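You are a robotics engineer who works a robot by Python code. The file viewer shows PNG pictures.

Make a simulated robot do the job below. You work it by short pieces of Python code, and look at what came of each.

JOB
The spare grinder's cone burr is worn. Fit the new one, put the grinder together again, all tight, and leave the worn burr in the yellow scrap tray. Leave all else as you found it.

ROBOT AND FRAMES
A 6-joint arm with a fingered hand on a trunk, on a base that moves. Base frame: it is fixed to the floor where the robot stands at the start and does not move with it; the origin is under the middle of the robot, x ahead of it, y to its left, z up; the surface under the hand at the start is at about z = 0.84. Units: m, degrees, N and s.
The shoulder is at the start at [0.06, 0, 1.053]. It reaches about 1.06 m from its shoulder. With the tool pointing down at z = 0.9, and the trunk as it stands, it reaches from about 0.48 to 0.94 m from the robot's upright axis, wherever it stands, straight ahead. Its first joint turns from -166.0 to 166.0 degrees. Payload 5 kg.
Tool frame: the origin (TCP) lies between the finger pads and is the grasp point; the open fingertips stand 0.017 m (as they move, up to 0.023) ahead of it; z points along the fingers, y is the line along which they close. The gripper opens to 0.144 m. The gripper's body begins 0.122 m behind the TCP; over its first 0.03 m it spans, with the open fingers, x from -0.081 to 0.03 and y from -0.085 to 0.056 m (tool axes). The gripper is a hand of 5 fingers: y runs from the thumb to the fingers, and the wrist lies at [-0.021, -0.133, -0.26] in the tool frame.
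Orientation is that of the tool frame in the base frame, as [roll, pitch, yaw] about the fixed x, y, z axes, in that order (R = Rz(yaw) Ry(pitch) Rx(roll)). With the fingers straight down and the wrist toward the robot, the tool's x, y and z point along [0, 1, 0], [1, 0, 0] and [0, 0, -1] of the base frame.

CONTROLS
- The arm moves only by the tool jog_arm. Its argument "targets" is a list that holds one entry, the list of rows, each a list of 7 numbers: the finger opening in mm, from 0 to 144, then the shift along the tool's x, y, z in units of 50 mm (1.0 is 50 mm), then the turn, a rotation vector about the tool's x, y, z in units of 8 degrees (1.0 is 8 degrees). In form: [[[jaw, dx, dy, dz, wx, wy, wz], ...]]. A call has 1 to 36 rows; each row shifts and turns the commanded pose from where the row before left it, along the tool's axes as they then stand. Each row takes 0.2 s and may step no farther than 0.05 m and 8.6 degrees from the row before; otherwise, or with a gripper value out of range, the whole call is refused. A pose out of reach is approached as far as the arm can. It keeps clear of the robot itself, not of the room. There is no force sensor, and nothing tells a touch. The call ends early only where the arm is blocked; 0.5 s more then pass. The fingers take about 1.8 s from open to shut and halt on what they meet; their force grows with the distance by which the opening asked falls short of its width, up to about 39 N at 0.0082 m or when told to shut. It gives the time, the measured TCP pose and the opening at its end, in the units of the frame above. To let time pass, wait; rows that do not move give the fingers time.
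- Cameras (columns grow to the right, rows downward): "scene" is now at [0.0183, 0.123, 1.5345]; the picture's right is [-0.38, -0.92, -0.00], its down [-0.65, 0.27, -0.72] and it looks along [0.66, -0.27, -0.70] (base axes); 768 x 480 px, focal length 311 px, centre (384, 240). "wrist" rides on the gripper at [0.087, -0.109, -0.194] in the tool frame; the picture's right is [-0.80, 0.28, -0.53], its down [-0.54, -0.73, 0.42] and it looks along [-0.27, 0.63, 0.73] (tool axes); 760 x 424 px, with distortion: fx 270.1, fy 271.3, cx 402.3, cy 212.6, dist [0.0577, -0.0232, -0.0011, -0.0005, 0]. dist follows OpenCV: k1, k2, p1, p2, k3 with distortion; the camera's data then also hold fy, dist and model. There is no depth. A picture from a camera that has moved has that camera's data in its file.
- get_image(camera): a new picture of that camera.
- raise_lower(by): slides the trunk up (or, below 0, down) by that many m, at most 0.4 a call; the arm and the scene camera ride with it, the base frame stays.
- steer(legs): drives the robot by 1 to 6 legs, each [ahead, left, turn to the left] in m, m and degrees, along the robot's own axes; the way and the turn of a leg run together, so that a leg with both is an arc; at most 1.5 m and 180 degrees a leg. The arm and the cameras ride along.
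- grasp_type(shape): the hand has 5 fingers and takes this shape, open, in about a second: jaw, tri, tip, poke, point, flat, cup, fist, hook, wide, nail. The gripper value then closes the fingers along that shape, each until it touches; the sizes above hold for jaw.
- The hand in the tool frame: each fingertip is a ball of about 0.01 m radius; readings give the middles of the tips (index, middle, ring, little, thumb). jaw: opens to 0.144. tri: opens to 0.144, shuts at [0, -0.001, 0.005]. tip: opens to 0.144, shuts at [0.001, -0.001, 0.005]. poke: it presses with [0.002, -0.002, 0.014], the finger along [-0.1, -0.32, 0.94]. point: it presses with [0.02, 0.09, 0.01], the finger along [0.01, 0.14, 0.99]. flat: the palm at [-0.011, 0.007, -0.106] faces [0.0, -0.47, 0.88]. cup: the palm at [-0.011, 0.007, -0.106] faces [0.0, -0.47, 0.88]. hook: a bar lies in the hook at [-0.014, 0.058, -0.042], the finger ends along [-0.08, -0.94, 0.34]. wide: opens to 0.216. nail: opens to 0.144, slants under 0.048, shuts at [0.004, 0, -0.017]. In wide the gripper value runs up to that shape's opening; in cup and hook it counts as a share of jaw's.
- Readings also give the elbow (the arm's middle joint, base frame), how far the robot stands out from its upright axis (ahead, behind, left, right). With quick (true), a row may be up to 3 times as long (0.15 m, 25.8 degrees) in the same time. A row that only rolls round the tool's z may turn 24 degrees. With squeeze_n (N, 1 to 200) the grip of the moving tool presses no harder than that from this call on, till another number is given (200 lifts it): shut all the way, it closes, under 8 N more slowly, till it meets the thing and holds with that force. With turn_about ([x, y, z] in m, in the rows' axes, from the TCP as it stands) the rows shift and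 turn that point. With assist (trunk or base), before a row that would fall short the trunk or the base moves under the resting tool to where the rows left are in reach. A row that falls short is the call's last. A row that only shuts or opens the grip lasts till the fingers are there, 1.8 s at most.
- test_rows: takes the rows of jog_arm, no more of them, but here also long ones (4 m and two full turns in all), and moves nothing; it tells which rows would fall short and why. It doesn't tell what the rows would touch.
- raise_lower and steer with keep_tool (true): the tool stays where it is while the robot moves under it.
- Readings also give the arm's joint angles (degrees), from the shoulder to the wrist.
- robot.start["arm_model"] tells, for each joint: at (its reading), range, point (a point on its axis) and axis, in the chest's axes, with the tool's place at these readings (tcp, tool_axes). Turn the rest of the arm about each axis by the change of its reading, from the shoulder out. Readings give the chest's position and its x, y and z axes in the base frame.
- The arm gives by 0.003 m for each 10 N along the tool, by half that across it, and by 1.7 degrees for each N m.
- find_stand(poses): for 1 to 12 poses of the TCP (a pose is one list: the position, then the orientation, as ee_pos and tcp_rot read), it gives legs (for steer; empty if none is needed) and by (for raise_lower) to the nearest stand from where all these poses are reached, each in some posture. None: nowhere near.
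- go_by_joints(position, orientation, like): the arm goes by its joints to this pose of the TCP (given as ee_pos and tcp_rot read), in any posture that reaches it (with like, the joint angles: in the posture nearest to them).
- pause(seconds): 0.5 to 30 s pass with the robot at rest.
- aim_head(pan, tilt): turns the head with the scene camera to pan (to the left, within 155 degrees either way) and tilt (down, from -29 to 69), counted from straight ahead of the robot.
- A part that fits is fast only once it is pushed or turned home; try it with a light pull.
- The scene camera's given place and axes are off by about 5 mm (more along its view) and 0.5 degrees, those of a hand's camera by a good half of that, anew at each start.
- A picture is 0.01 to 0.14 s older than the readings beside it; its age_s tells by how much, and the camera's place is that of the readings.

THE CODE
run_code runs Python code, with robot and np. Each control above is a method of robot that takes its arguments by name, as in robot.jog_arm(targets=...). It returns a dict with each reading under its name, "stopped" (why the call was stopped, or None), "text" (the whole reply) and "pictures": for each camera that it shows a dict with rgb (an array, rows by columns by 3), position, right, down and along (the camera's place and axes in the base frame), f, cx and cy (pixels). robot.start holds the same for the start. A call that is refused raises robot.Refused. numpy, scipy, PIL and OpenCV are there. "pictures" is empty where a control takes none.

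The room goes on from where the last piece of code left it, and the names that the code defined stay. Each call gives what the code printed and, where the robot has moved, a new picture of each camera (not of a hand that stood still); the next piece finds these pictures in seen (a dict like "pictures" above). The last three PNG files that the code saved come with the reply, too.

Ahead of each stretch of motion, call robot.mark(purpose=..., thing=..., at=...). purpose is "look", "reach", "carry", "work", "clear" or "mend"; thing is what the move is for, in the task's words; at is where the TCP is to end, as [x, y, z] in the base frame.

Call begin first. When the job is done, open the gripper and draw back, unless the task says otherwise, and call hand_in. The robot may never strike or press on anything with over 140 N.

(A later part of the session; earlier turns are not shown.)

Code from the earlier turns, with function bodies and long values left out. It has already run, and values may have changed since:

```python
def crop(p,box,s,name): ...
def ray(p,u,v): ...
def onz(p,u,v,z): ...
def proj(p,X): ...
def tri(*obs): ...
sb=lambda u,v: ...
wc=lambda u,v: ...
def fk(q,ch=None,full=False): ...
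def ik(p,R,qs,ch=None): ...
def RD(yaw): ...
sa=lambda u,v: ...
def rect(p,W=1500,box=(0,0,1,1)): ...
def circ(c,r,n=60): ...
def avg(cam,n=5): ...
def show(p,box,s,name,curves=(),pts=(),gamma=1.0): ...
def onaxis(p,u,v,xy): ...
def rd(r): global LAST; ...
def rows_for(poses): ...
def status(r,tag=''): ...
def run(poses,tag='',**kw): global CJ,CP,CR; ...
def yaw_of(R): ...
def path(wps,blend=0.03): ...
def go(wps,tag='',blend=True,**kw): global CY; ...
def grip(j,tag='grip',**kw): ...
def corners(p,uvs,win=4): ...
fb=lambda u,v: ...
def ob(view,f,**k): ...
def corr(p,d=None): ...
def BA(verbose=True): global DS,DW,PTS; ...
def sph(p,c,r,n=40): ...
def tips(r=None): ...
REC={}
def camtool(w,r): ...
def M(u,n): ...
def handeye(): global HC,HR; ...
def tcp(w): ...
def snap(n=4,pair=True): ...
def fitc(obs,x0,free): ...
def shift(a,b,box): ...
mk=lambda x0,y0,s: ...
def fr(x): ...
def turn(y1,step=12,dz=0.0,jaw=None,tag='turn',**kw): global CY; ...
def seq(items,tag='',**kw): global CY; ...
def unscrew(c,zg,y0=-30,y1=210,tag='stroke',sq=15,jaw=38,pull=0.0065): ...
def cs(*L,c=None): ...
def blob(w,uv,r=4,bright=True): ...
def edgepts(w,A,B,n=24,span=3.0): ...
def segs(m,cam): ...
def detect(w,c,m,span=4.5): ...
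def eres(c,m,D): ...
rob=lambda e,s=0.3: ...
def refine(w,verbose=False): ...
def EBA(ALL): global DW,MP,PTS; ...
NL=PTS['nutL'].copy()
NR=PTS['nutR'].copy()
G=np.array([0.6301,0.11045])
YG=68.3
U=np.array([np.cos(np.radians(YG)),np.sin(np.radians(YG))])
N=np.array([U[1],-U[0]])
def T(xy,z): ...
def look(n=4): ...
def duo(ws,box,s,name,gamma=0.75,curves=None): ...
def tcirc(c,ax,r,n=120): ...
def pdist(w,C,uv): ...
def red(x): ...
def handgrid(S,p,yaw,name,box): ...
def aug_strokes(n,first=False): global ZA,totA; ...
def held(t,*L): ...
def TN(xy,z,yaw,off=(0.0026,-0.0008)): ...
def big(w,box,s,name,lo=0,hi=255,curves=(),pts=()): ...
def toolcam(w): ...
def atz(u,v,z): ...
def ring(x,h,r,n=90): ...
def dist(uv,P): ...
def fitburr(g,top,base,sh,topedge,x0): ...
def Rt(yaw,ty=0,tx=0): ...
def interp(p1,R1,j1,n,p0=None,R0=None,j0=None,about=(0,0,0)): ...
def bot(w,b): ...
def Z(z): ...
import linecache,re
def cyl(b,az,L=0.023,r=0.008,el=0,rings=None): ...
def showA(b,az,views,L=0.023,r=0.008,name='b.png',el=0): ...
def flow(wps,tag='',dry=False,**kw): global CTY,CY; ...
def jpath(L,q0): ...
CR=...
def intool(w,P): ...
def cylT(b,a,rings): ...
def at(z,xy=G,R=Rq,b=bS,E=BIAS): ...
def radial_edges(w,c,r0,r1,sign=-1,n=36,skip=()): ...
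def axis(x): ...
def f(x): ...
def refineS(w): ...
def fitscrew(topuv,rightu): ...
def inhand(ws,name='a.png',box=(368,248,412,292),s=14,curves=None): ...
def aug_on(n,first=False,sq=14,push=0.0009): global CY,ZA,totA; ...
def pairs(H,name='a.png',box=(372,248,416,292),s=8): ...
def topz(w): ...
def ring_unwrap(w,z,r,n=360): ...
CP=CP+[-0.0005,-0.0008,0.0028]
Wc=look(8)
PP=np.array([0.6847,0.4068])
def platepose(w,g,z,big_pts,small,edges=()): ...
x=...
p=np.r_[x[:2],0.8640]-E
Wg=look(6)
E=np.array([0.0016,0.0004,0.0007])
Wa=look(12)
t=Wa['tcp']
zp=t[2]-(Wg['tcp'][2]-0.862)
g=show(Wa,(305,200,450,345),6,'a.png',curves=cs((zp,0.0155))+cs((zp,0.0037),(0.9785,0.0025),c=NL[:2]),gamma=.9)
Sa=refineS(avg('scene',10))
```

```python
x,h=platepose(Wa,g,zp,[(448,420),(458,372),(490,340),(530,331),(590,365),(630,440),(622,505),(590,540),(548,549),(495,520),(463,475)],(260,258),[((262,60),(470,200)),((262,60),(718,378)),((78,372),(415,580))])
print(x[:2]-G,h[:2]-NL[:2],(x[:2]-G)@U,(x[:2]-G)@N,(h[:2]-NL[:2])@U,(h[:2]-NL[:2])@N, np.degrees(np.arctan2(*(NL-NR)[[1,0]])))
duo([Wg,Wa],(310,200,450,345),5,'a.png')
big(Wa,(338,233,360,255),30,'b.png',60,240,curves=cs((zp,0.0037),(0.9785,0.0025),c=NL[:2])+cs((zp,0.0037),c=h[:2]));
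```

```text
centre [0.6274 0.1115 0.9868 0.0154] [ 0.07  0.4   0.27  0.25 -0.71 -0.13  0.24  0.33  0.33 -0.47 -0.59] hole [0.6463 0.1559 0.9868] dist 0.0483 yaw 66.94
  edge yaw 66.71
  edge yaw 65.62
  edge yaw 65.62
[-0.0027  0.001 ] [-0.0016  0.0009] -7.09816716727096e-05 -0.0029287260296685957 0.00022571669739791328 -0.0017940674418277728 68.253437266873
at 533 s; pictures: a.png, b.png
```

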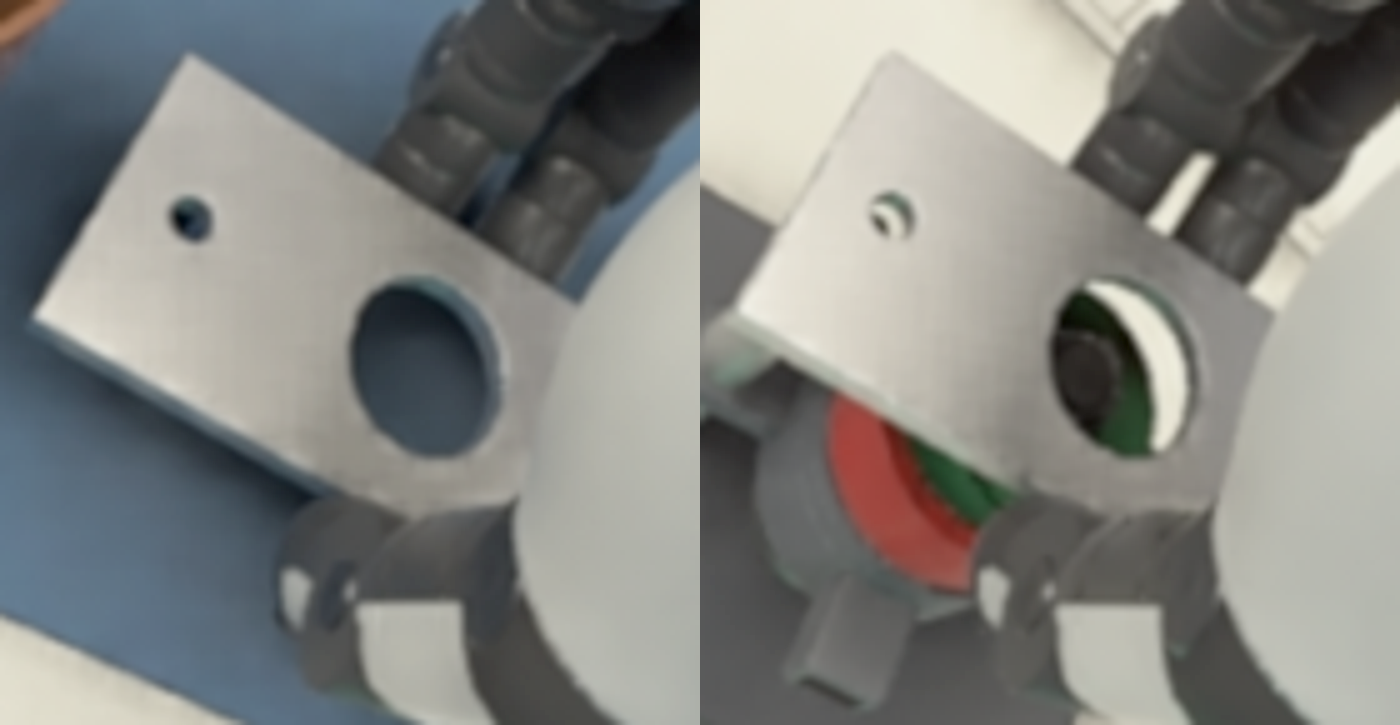

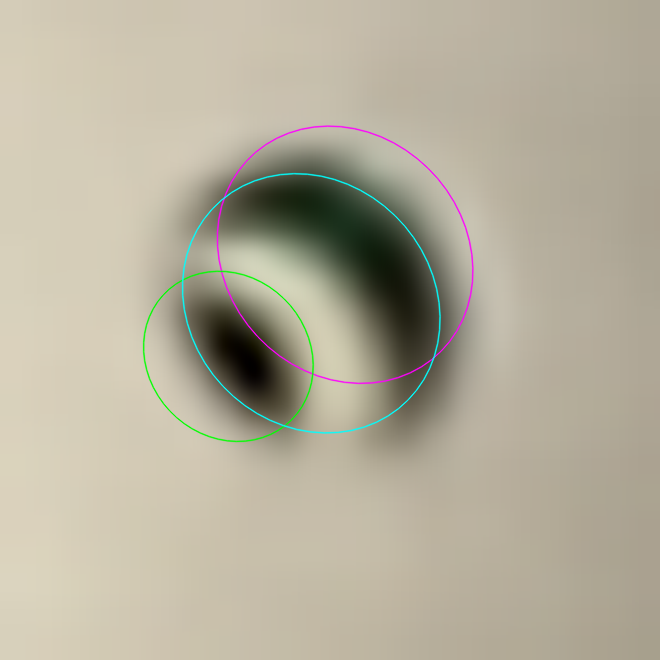

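```python
offP=x[:2]-t[:2]
seqp=CP+np.r_[0.0020*N,-0.0022]
run([(seqp,RD(69.1),0)],'trim');CY=69.1
Wb=look(12);t=Wb['tcp'];zp=t[2]-(Wg['tcp'][2]-0.862)
pts_big=[(448,420),(458,372),(490,340),(530,331),(590,365),(630,440),(622,505),(590,540),(548,549),(495,520),(463,475)]
x,h=platepose(Wb,g,zp,pts_big,(260,258));print((x[:2]-G)@U,(x[:2]-G)@N,(h[:2]-NL[:2])@U,(h[:2]-NL[:2])@N)
big(Wb,(338,233,360,255),26,'b.png',60,240,curves=cs((zp,0.0037),(0.9785,0.0025),c=NL[:2])+cs((zp,0.0037),c=h[:2]));
Sa=refineS(avg('scene',10));gS=big(Sa,(272,232,328,256),18,'a.png',60,220,curves=cs((zp,0.0037),c=NR[:2])+cs((zp,0.0037),c=NL[:2]))
```

```text
trim t 533.8 pos [0.6313 0.1091 0.9851] err mm [ 0.6 -0.5  0.5] rot err [-0.09  0.04  0.  ] yaw 69.1 grip 0.0481 
  refine n 151 med px 0.08 d [ 0.5 -0.4 -0. ] [-0.06 -0.01 -0.08] tcp [0.6313 0.1102 0.9853] err [0.6 0.6 0.7]
centre [0.6304 0.1104 0.9842 0.0154] [ 0.04  0.39  0.29  0.28 -0.71 -0.16  0.24  0.35  0.35 -0.46 -0.6 ] hole [0.6486 0.1551 0.9842] dist 0.0483 yaw 67.9
6.295774647194472e-05 0.00032707871027734157 0.00032393905996044305 0.0006490917183572419
  scene refine 221 0.12 [ 0.3 -0.1  0. ] [-0.04 -0.01  0.02]
at 534 s; pictures: scene, wrist, b.png, a.png
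```

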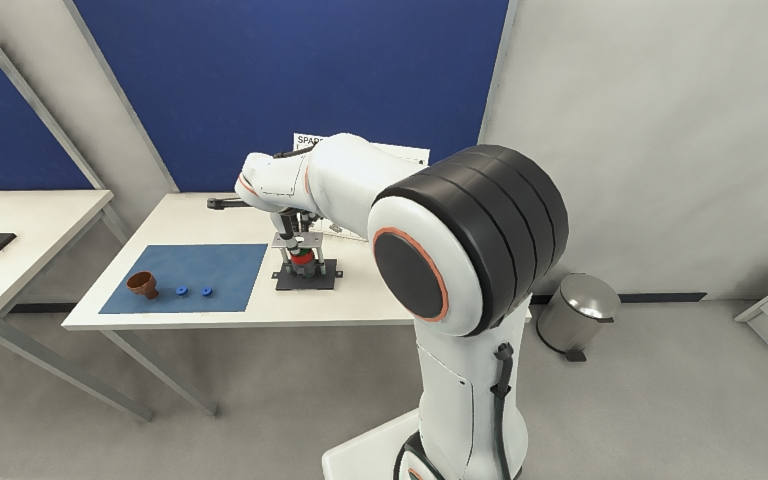

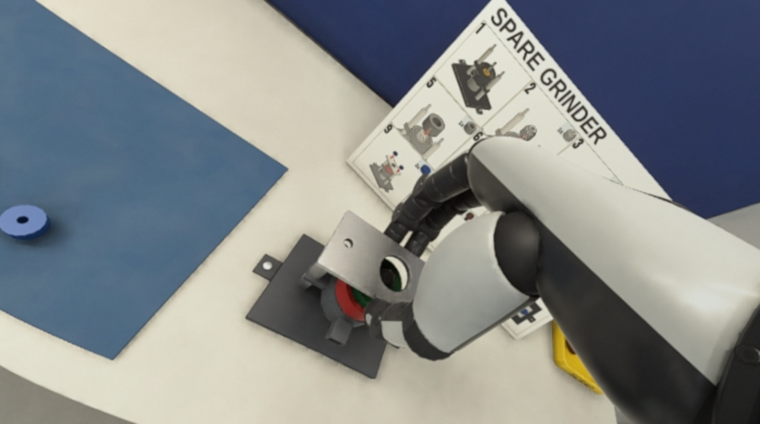

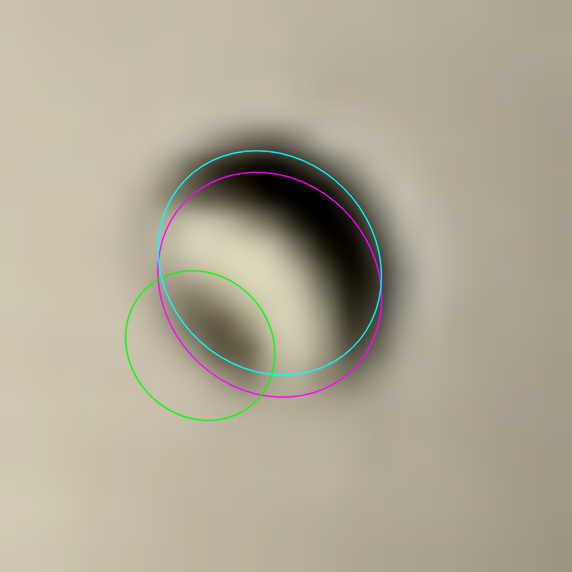

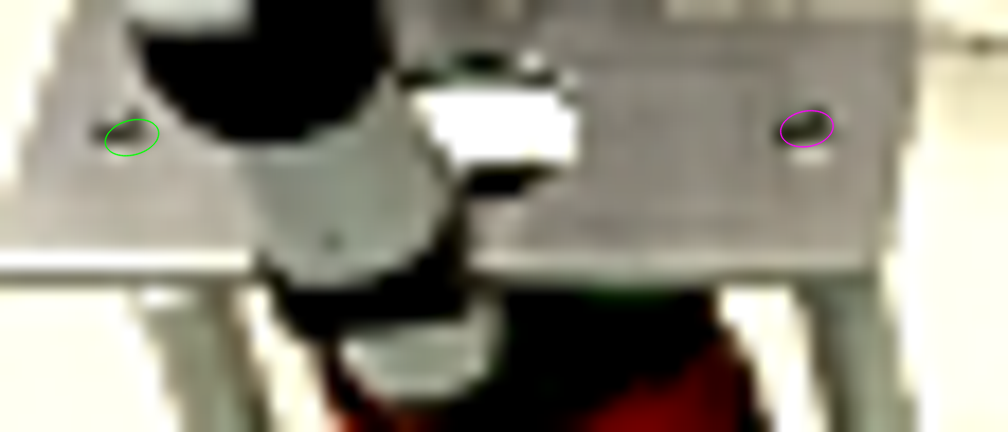

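```python
p=CP+np.r_[-0.0004*N-0.0002*U,0]
run([(Z(z),CR,0) for z in (0.983,0.981,0.978)],'enter')
Wc=look(6);print(LAST['fingertips'])
duo([Wb,Wc],(310,200,450,345),5,'a.png')
Sa=refineS(avg('scene',10));gS=big(Sa,(272,232,328,256),18,'b.png',60,220)
```

```text
enter t 535.0 pos [0.6309 0.1109 0.9803] err mm [0.7 1.3 2.3] rot err [0. 0. 0.] yaw 69.1 grip 0.0481 
  refine n 151 med px 0.09 d [-0.6 -0.1  0.2] [ 0.03 -0.   -0.08] tcp [0.6315 0.1105 0.9798] err [1.3 0.9 1.8]
[[0.0136, 0.0321, 0.0052], [-0.0134, 0.032, 0.0051], [-0.0355, -0.0064, -0.0927], [-0.0532, -0.0079, -0.1003], [0.0007, -0.0378, 0.0039]]
  scene refine 223 0.12 [ 0.4 -0.1  0. ] [-0.04 -0.02  0.02]
at 535 s; pictures: scene, wrist, a.png, b.png
```

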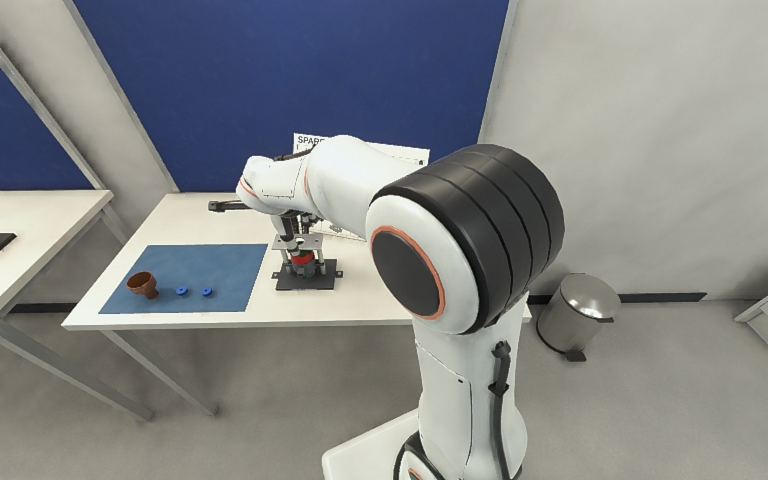

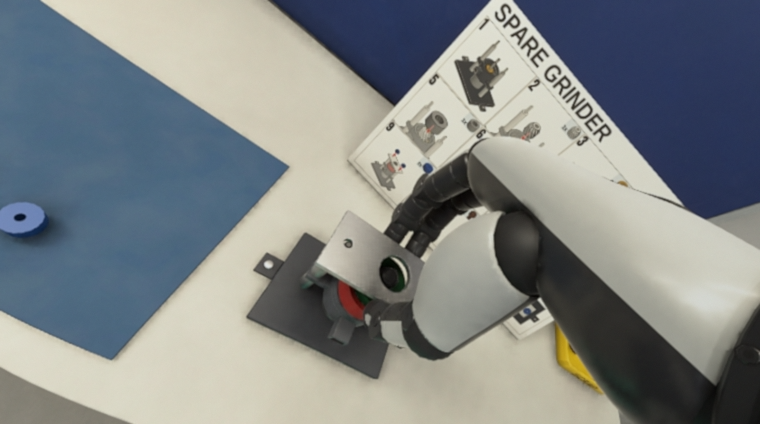

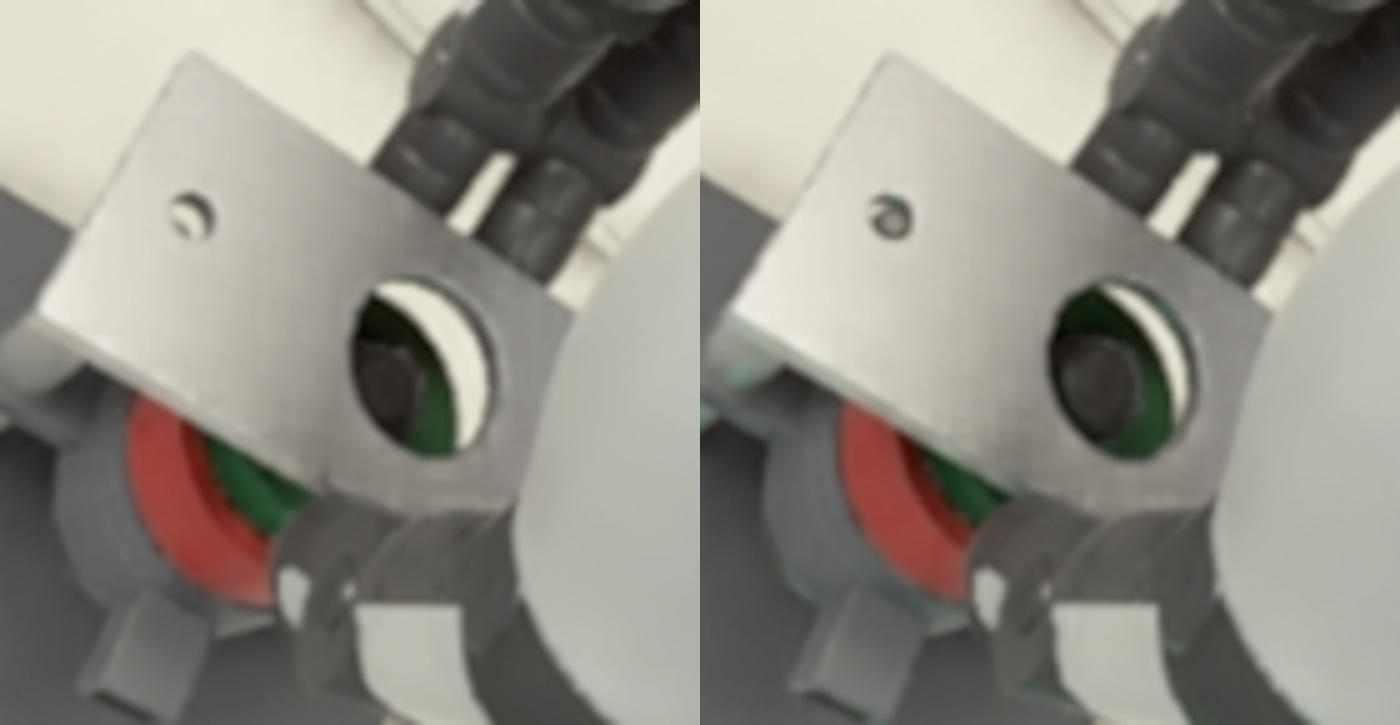

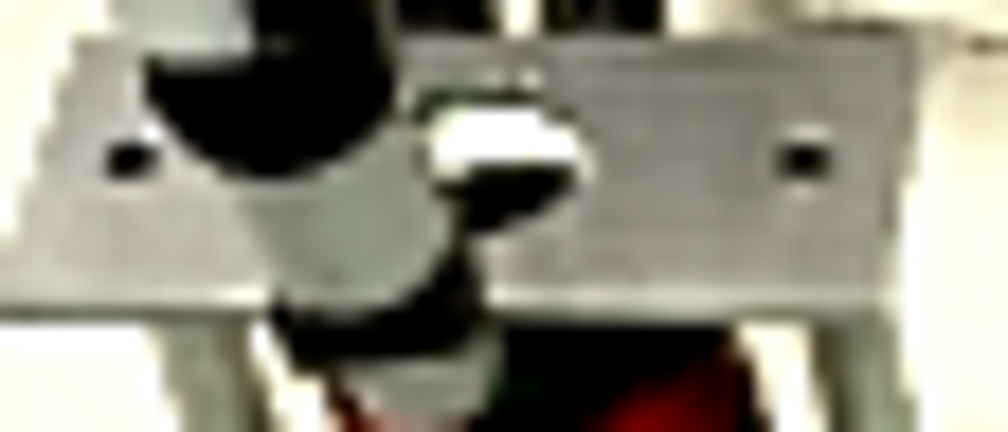

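```python
p=CP+[-0.0004,-0.0002,0]
run([(Z(z),CR,0) for z in (0.974,0.969,0.965,0.963,0.9612)],'seat')
Wd=look(8);print(LAST['fingertips'],refine(REC['plate']['W'])['tcp'])
duo([refine(REC['plate']['W']),Wd],(310,200,450,345),5,'a.png',curves=[cs((0.9632,0.0155))+cs((0.9632,0.0037),(0.9785,0.0025),c=NL[:2])]*2)
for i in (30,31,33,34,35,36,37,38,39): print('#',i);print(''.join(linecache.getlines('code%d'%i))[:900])
```

```text
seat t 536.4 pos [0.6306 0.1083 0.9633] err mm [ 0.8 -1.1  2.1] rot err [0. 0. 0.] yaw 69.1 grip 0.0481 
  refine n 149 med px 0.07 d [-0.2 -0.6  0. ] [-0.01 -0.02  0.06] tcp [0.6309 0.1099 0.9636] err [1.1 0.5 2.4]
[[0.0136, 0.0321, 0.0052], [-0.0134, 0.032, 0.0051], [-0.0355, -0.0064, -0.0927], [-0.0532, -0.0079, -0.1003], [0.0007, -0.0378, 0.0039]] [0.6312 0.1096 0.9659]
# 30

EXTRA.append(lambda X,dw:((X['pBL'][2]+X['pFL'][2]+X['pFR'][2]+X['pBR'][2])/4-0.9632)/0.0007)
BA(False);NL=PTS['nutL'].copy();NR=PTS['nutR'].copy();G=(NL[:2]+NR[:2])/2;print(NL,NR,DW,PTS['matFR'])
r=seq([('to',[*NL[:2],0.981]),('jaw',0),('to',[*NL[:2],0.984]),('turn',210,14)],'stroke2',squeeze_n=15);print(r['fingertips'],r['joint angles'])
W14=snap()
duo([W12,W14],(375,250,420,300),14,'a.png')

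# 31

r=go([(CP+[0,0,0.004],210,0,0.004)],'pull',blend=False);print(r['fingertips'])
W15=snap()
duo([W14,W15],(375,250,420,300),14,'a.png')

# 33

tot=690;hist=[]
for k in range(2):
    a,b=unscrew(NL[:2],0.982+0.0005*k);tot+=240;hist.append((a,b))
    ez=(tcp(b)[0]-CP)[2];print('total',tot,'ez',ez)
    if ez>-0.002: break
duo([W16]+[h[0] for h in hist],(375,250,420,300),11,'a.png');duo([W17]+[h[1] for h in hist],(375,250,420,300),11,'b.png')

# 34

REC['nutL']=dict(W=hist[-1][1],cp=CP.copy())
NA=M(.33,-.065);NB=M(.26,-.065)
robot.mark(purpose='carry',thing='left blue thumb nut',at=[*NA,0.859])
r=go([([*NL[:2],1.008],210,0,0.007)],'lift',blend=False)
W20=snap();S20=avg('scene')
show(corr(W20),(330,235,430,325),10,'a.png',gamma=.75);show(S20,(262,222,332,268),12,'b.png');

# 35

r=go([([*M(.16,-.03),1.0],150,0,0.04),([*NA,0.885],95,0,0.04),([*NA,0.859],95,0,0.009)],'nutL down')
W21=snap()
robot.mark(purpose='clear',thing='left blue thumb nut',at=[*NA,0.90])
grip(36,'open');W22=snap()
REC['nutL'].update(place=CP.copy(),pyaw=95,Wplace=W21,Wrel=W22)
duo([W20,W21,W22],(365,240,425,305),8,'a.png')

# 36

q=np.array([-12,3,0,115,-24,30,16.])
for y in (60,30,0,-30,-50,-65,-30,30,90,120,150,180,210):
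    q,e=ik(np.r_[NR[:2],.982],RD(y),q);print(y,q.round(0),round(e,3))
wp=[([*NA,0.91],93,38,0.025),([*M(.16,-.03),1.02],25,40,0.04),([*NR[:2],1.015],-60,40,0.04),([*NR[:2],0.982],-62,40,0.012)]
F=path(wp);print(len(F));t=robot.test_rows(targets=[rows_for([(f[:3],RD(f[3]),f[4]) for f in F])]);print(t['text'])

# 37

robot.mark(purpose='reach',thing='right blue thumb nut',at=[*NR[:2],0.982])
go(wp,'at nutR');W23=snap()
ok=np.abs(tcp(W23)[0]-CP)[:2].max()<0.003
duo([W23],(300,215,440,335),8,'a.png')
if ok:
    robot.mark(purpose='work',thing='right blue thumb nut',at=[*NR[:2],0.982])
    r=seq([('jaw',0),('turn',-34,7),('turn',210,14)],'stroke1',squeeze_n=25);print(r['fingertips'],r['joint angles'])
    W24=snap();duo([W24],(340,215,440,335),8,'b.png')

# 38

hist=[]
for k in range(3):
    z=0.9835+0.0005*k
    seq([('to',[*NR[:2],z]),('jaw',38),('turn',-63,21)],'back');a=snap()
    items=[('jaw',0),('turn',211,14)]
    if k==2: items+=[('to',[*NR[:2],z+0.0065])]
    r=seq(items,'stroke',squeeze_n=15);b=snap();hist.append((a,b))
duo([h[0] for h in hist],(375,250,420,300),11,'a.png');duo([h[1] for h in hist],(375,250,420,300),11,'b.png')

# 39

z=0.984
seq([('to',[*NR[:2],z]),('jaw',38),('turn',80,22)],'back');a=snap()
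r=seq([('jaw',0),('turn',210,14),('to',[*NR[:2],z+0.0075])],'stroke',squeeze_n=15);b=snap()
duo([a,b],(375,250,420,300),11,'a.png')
at 536 s; pictures: scene, wrist, a.png
```

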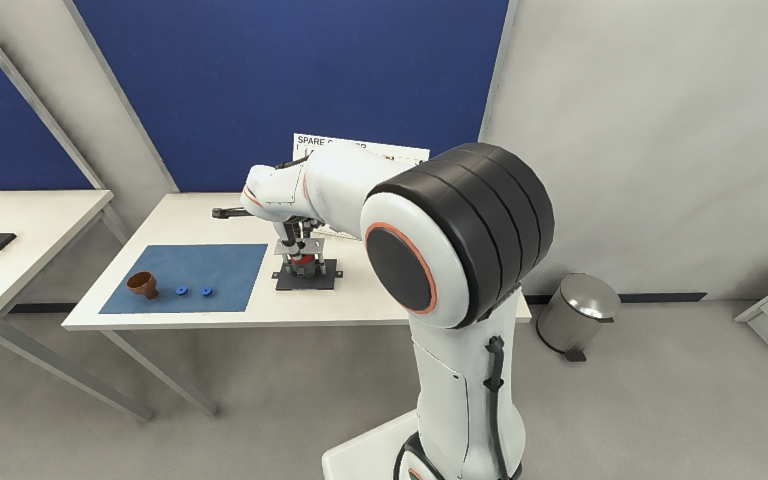

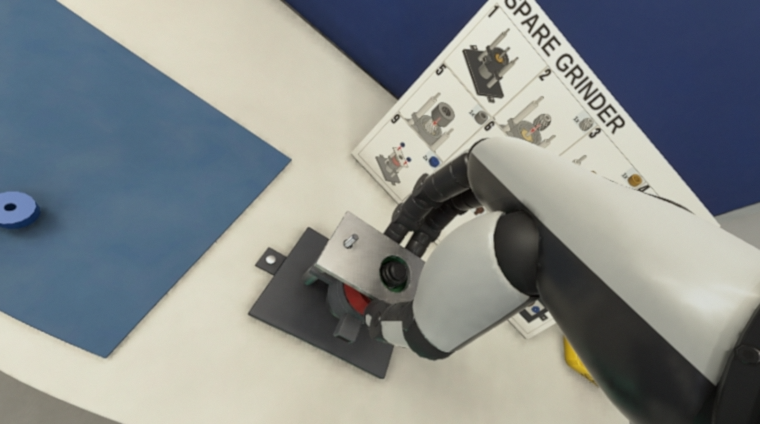

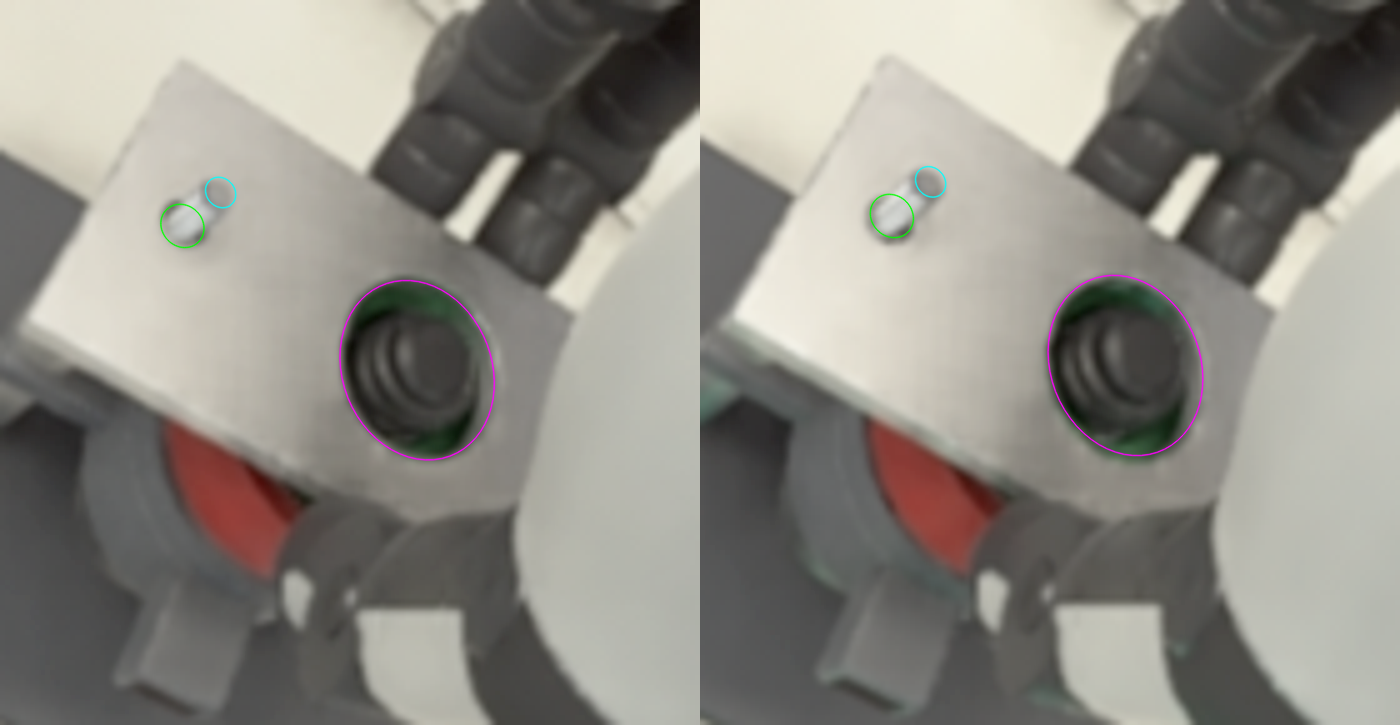

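```python
REC['plate']['Wback']=Wd
robot.mark(purpose='clear',thing='top plate of the grinder',at=[*map(float,G),1.0])
p=CP+np.r_[0.0005*N,0];run([(Z(0.9632),CR,0),(Z(0.9632),CR,70)],'open')
NBt=np.array([0.6698,0.3758]);NAt=np.array([0.6993,0.4373])
robot.mark(purpose='reach',thing='right blue thumb nut',at=[*map(float,NBt),0.8605])
go([(Z(1.006),YG,70,0.02),(T(M(.12,-.02),1.006),78,55,0.04),(T(NBt,0.905),95,42,0.038),(T(NBt,0.884),95,42,0.012)],'over nut')
Wa=look(10)
g=show(Wa,(345,245,415,315),12,'a.png',curves=cs((0.858,0.0128),(0.858,0.003),c=NBt),gamma=.8)
print({k:(v if not isinstance(v,dict) else (refine(v)['tcp'],v.get('cy_'))) for k,v in REC['nutR'].items()})
```

```text
open t 538.2 pos [0.6314 0.1083 0.9641] err mm [ 1.1 -0.9  0.9] rot err [0. 0. 0.] yaw 69.1 grip 0.0702 
over nut t 541.3 pos [0.6694 0.3756 0.885 ] err mm [ 0.5 -0.6  1.6] rot err [0.08 0.21 0.2 ] yaw 95.2 grip 0.0408 
  refine n 109 med px 0.06 d [-0.1  0.3 -0.1] [ 0.04 -0.01  0.  ] tcp [0.6691 0.3768 0.8842] err [0.2 0.6 0.8]
{'W': (array([0.6135, 0.0665, 0.9916]), 210), 'cp': array([0.6125, 0.0657, 0.9915]), 'place': array([0.6675, 0.3756, 0.8605]), 'pyaw': 95, 'Wplace': (array([0.6681, 0.3751, 0.8602]), np.float64(94.99999999999997)), 'Wrel': (array([0.6684, 0.3751, 0.86  ]), np.float64(94.99999999999997))}
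at 541 s; pictures: scene, wrist, a.png
```

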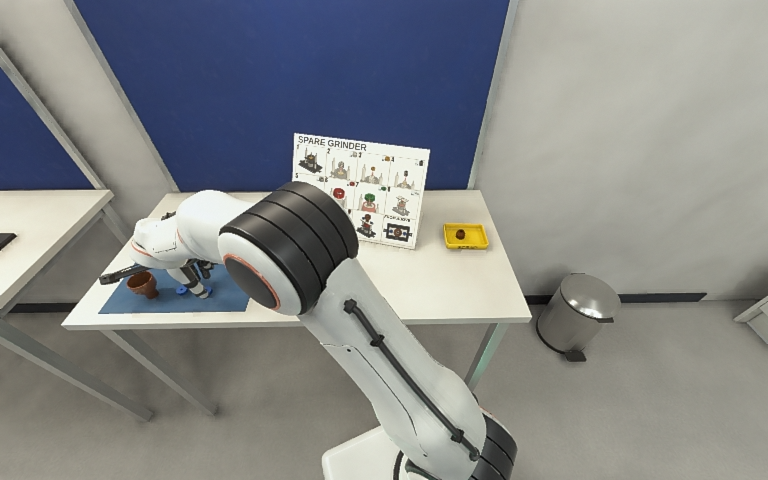

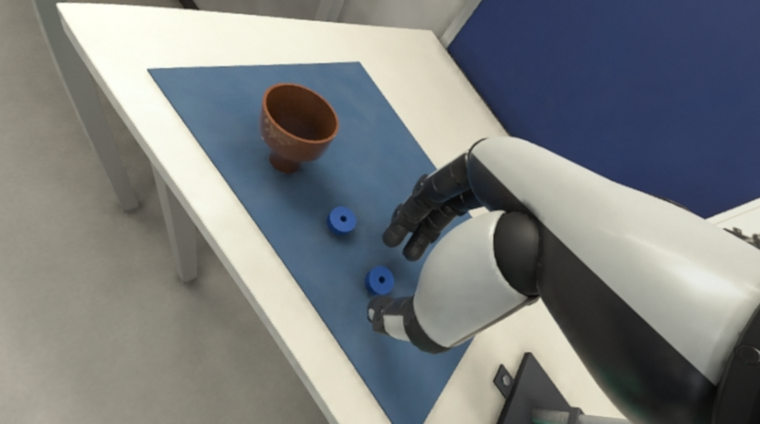

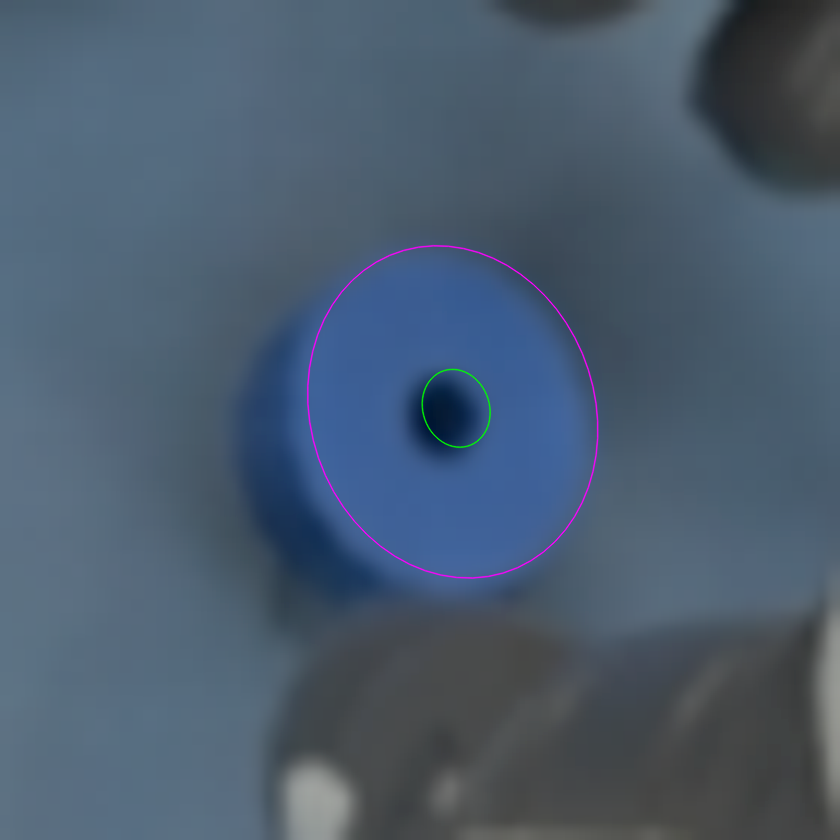

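```python
def holepx(w,uv,r=4): return np.ravel(blob(w,uv,r,False))
hp=holepx(Wa,g(443,416));X=onz(Wa,*hp,0.858);print(hp,X, onz(Wa,*holepx(Wa,(343,218)),0.858));W_ov=(Wa,hp)
E=np.array([0.0005,0.0003,0.0])
p=np.r_[X[:2],0.8608]-E
go([(p,95,38,0.009)],'at nut');Wo=look(8);print('tri',tri(W_ov,(Wo,*holepx(Wo,(394,273)))) if False else tri((Wa,*hp),(Wo,*holepx(Wo,(394,273)))))
run([(p,CR,0)],'grip',squeeze_n=12);Wg=look(8);print(LAST['fingertips'])
robot.mark(purpose='carry',thing='right blue thumb nut',at=[*map(float,NR[:2]),0.984])
go([(CP+[0,0,0.018],95,0,0.006)],'lift',blend=False);Wu=look(8);print(LAST['fingertips'])
duo([refine(REC['nutR']['W']),Wg,Wu],(370,248,420,302),10,'a.png')
for w in (REC['nutR']['W'],REC['nutR']['Wplace'],Wo,Wg,Wu): print(holepx(w,(394,273)))
```

```text
[381.3477 279.2834] [0.6685 0.3765 0.858 ] [0.6971 0.4378 0.858 ]
at nut t 542.3 pos [0.6683 0.3768 0.8613] err mm [0.3 0.6 0.5] rot err [0.08 0.21 0.2 ] yaw 95.2 grip 0.0375 
  refine n 111 med px 0.05 d [ 0.2 -0.6 -0.4] [ 0.02  0.03 -0.01] tcp [0.6688 0.3768 0.8608] err [0.9 0.6 0. ]
tri (array([0.6695, 0.3758, 0.8559]), [0.0, 0.0])
grip t 543.6 pos [0.6683 0.3768 0.8613] err mm [0.3 0.6 0.5] rot err [0.08 0.21 0.2 ] yaw 95.2 grip 0.0152 
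  refine n 113 med px 0.04 d [ 0.3 -0.8 -0.5] [-0.01  0.02 -0.  ] tcp [0.6688 0.3769 0.8609] err [0.8 0.7 0.1]
[[0.0125, 0.0182, 0.0057], [-0.0124, 0.0184, 0.0063], [-0.0351, -0.0095, -0.0819], [-0.051, -0.0112, -0.0912], [0.0002, -0.0191, 0.0035]]
lift t 544.6 pos [0.6685 0.377  0.8808] err mm [0.5 0.8 2. ] rot err [0.08 0.21 0.2 ] yaw 95.2 grip 0.0144 
  refine n 112 med px 0.07 d [-0.3 -1.3  0.9] [ 0.07 -0.03 -0.  ] tcp [0.6693 0.3772 0.8793] err [1.3 1.  0.5]
[[0.0125, 0.0182, 0.0057], [-0.0124, 0.0184, 0.0063], [-0.0352, -0.0082, -0.092], [-0.0514, -0.0082, -0.1002], [-0.0003, -0.0198, 0.0056]]
[393.7862 271.5209]
[394.1853 272.5583]
[394.1726 272.5891]
[394.933  270.0393]
[394.7946 270.1204]
at 545 s; pictures: scene, wrist, a.png
```

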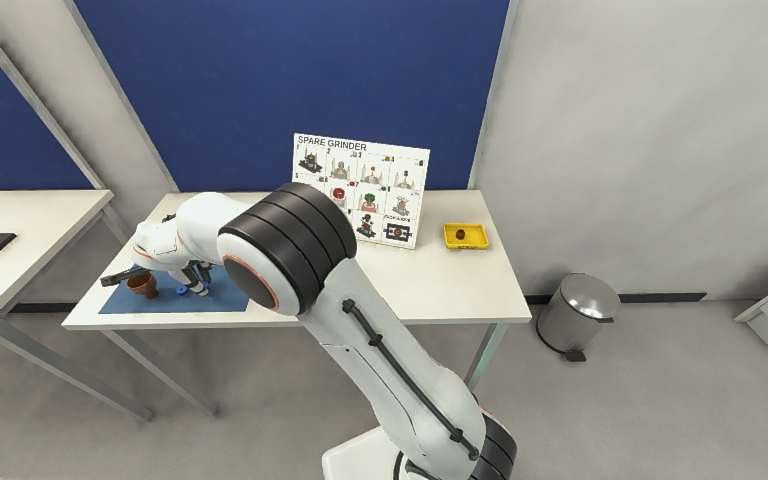

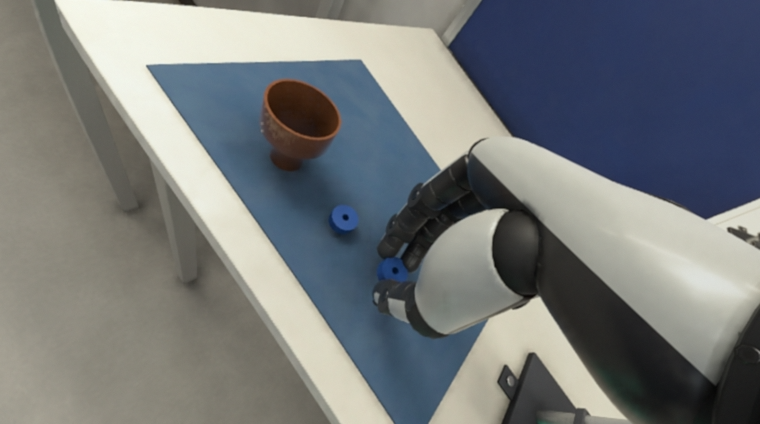

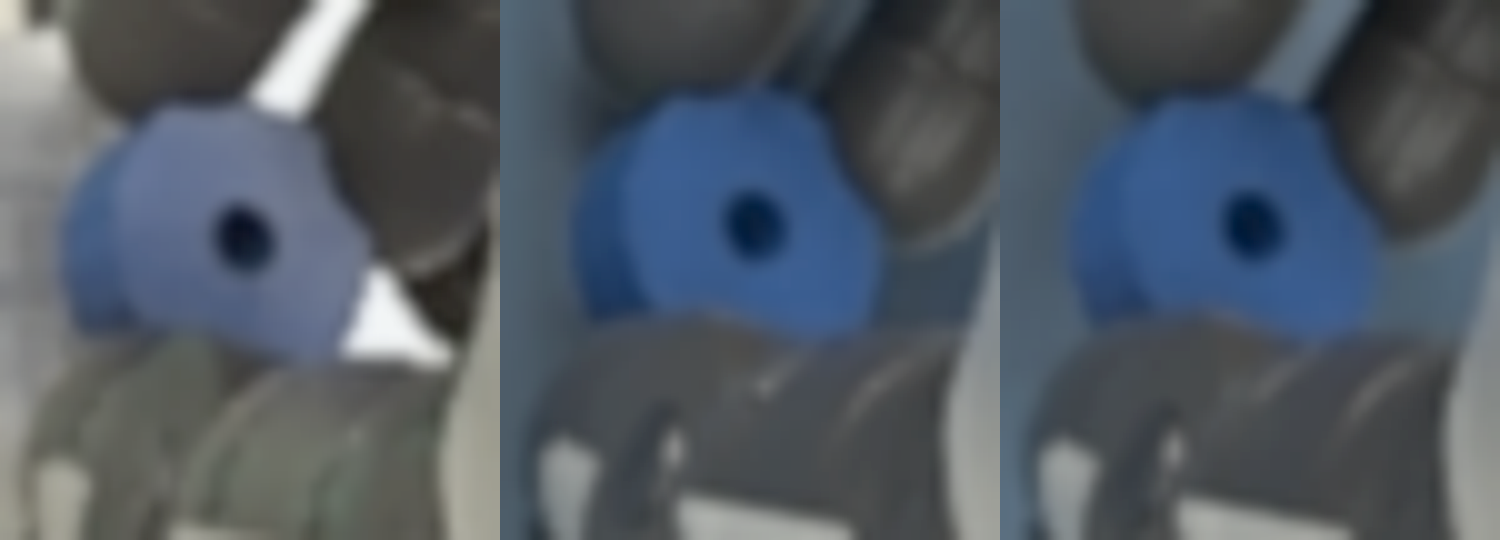

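```python
for k,c in (('nutR',NR),('nutL',NL)):
    w=refine(REC[k]['W']);w['raw']=REC[k]['W'];hp=holepx(w,(394,272));z=onaxis(w,*hp,c[:2]);print(k,hp,z,w['tcp'],REC[k]['W']['tips'][:2],REC[k]['W']['tips'][4])
    zz=z[2] if np.ndim(z)>0 and np.size(z)==3 else (z[0] if np.ndim(z)>0 else z)
    print('  in tool',intool(w,np.r_[c[:2],np.ravel(zz)[-1]]))
for z in (0.002,0.003,0.004,0.005): print(atz(394.8,270.1,z))
W_=[(CP+[0,0,0.05],105,0,0.025),(T(M(.10,-.03),1.012),165,0,0.04),(T(NR,1.012),210,0,0.035),(T(NR,1.002),210,0,0.008)]
F=path(W_);print(len(F),robot.test_rows(targets=[rows_for([(f[:3],RD(f[3]),f[4]) for f in F])])['text'][:200])
```

```text
nutR [393.8237 271.5283] [0.613  0.0659 0.9896] [0.6135 0.0665 0.9916] [[0.0129, 0.0164, 0.0056], [-0.0121, 0.016, 0.0062]] [0.0007, -0.0211, 0.0044]
  in tool [0.0013 0.0001 0.002 ]
nutL [396.8303 270.8101] [0.6484 0.155  0.9863] [0.6478 0.1523 0.9887] [[0.0129, 0.0158, 0.0059], [-0.0125, 0.0189, 0.0052]] [-0.0008, -0.0188, 0.0045]
  in tool [-0.0014  0.0024  0.0024]
[0.0004 0.0014 0.002 ]
[-0.0001  0.0019  0.003 ]
[-0.0005  0.0025  0.004 ]
[-0.0009  0.003   0.005 ]
18 every row is in reach
fingertips at the last pose, as now bent (base frame): [[0.592, 0.075, 0.996], [0.614, 0.087, 0.996], [0.647, 0.076, 1.094], [0.661, 0.085, 1.102], [0.622, 0.048, 0.997]]
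at 545 s; pictures: scene, wrist
```

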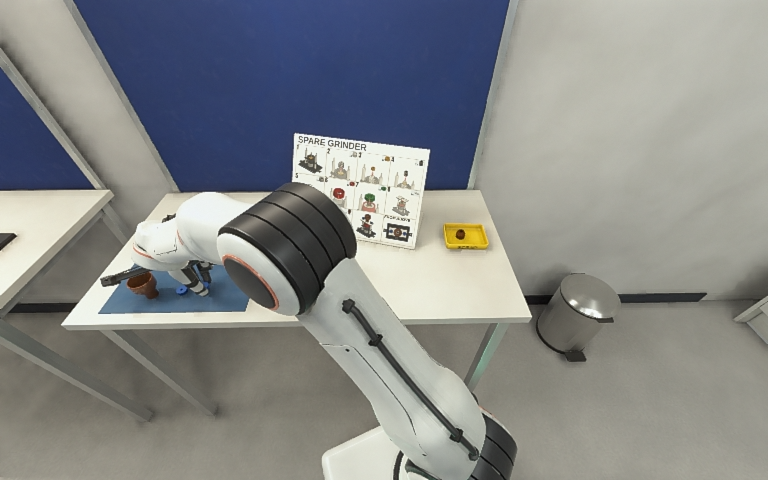

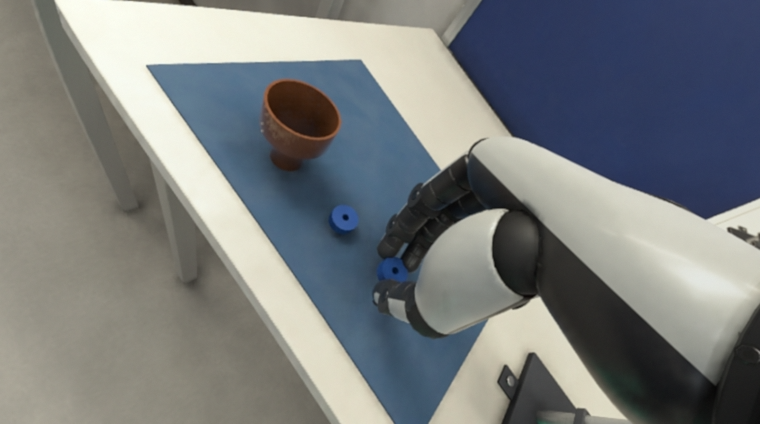

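```python
nb=np.array([-0.0001,0.0019,0.003]);HN=0.0156
def NP(c,z,yaw,E=np.array([0.001,0.0002,0.0006])): return np.r_[np.array(c[:2])-(RD(yaw)@nb)[:2],z]-E
go([(CP+[0,0,0.05],105,0,0.025),(T(M(.10,-.03),1.014),165,0,0.04),(NP(NR,1.012,210),210,0,0.035),(NP(NR,1.002,210),210,0,0.008)],'over stud')
Wa=look(12);Rw=tcp(Wa['raw'])[1];hp=holepx(Wa,(394.8,270.1));print(hp,LAST['fingertips'])
top=Wa['tcp']+Rw@atz(*hp,0.003);print('nut-NR',top-np.r_[NR[:2],0])
g=show(Wa,(355,240,425,310),12,'a.png',curves=cs((top[2],0.0128),(top[2]-HN,0.0128),c=top[:2])+cs((0.9785,0.0025),(0.9632,0.0025),(0.9632,0.0037),c=NR[:2]),gamma=.8)
Sa=refineS(avg('scene',14));uv=np.ravel(proj(Sa,top)).round();gS=big(Sa,(uv[0]-14,uv[1]-10,uv[0]+16,uv[1]+20),26,'b.png',10,230,curves=cs((top[2],0.0128),(top[2]-HN,0.0128),c=top[:2])+cs((0.9785,0.0025),(0.9632,0.0025),c=NR[:2]))
```

```text
over stud t 548.5 pos [0.6131 0.0629 1.0029] err mm [ 0.9 -1.2  1.5] rot err [-0.24  0.21 -0.2 ] yaw -150.2 grip 0.0148 
  refine n 66 med px 0.13 d [ 0.4 -0.9  0.3] [0.03 0.17 0.03] tcp [0.6132 0.0641 1.0026] err [ 1.  -0.   1.2]
[395.0047 270.3763] [[0.0115, 0.0184, 0.0062], [-0.0131, 0.0183, 0.0058], [-0.0361, -0.0064, -0.0935], [-0.054, -0.0068, -0.0998], [-0.0002, -0.0191, 0.004]]
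nut-NR [ 0.0003 -0.0002  0.9996]
  scene refine 201 0.12 [ 0.   0.1 -0.2] [-0.01  0.   -0.  ]
at 548 s; pictures: scene, wrist, a.png, b.png
```

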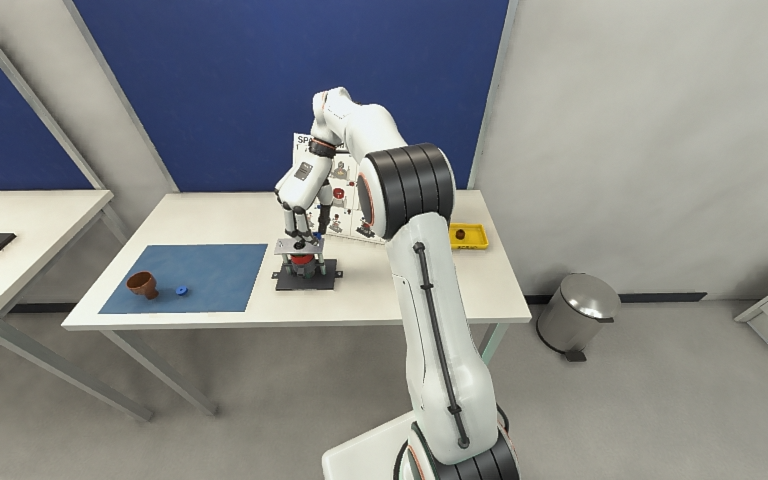

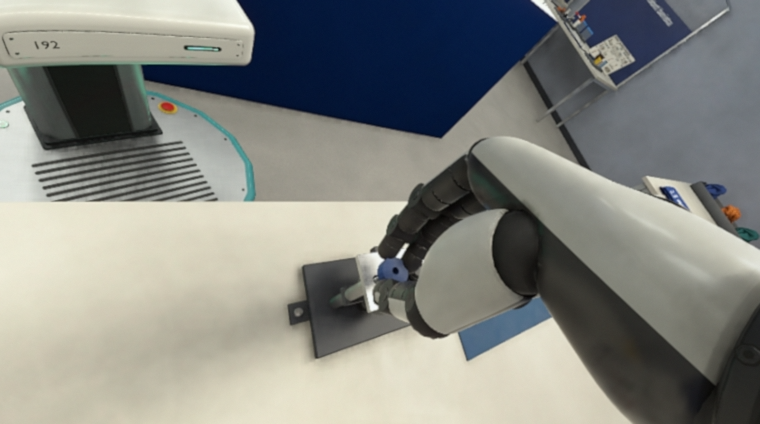

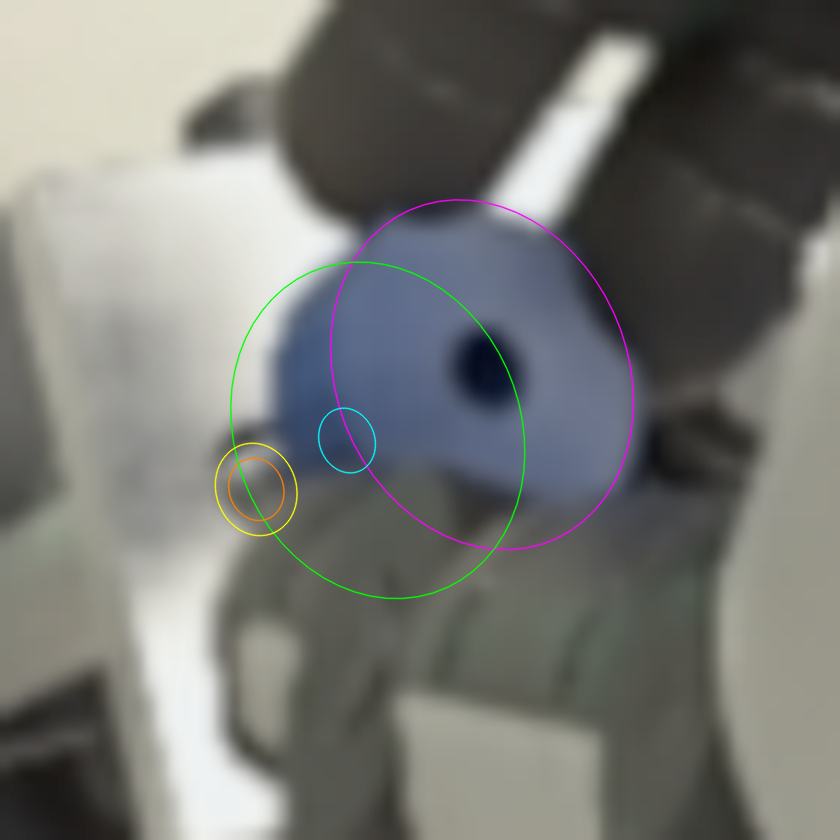

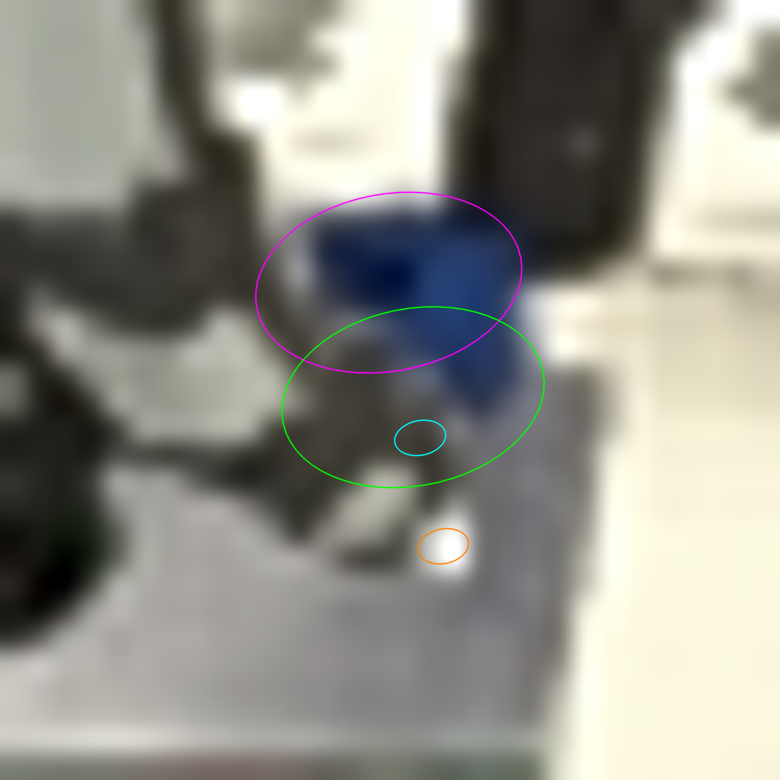

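```python
p=CP+[0,0.0001,0];z0=CP[2]
run([(Z(z0-d),CR,0) for d in (0.003,0.005,0.0065,0.008)],'enter')
Wb=look(10);Rw=tcp(Wb['raw'])[1];hp=holepx(Wb,(394.8,270.1));print(hp,LAST['fingertips']);top=Wb['tcp']+Rw@atz(*hp,0.003);print('nut-NR',top-np.r_[NR[:2],0])
duo([Wa,Wb],(365,245,420,305),12,'a.png')
```

```text
enter t 549.6 pos [0.613  0.0638 0.9947] err mm [ 0.8 -0.4  1.3] rot err [ 0.07  0.27 -0.2 ] yaw -150.2 grip 0.0148 
  refine n 66 med px 0.1 d [-0.2 -0.9  0.5] [0.06 0.06 0.04] tcp [0.6135 0.0645 0.9949] err [1.3 0.3 1.5]
[395.0991 270.343 ] [[0.0115, 0.0184, 0.0062], [-0.0131, 0.0183, 0.0058], [-0.0361, -0.0064, -0.0935], [-0.054, -0.0068, -0.0998], [-0.0002, -0.0191, 0.004]]
nut-NR [0.0006 0.0003 0.9919]
at 550 s; pictures: scene, wrist, a.png
```

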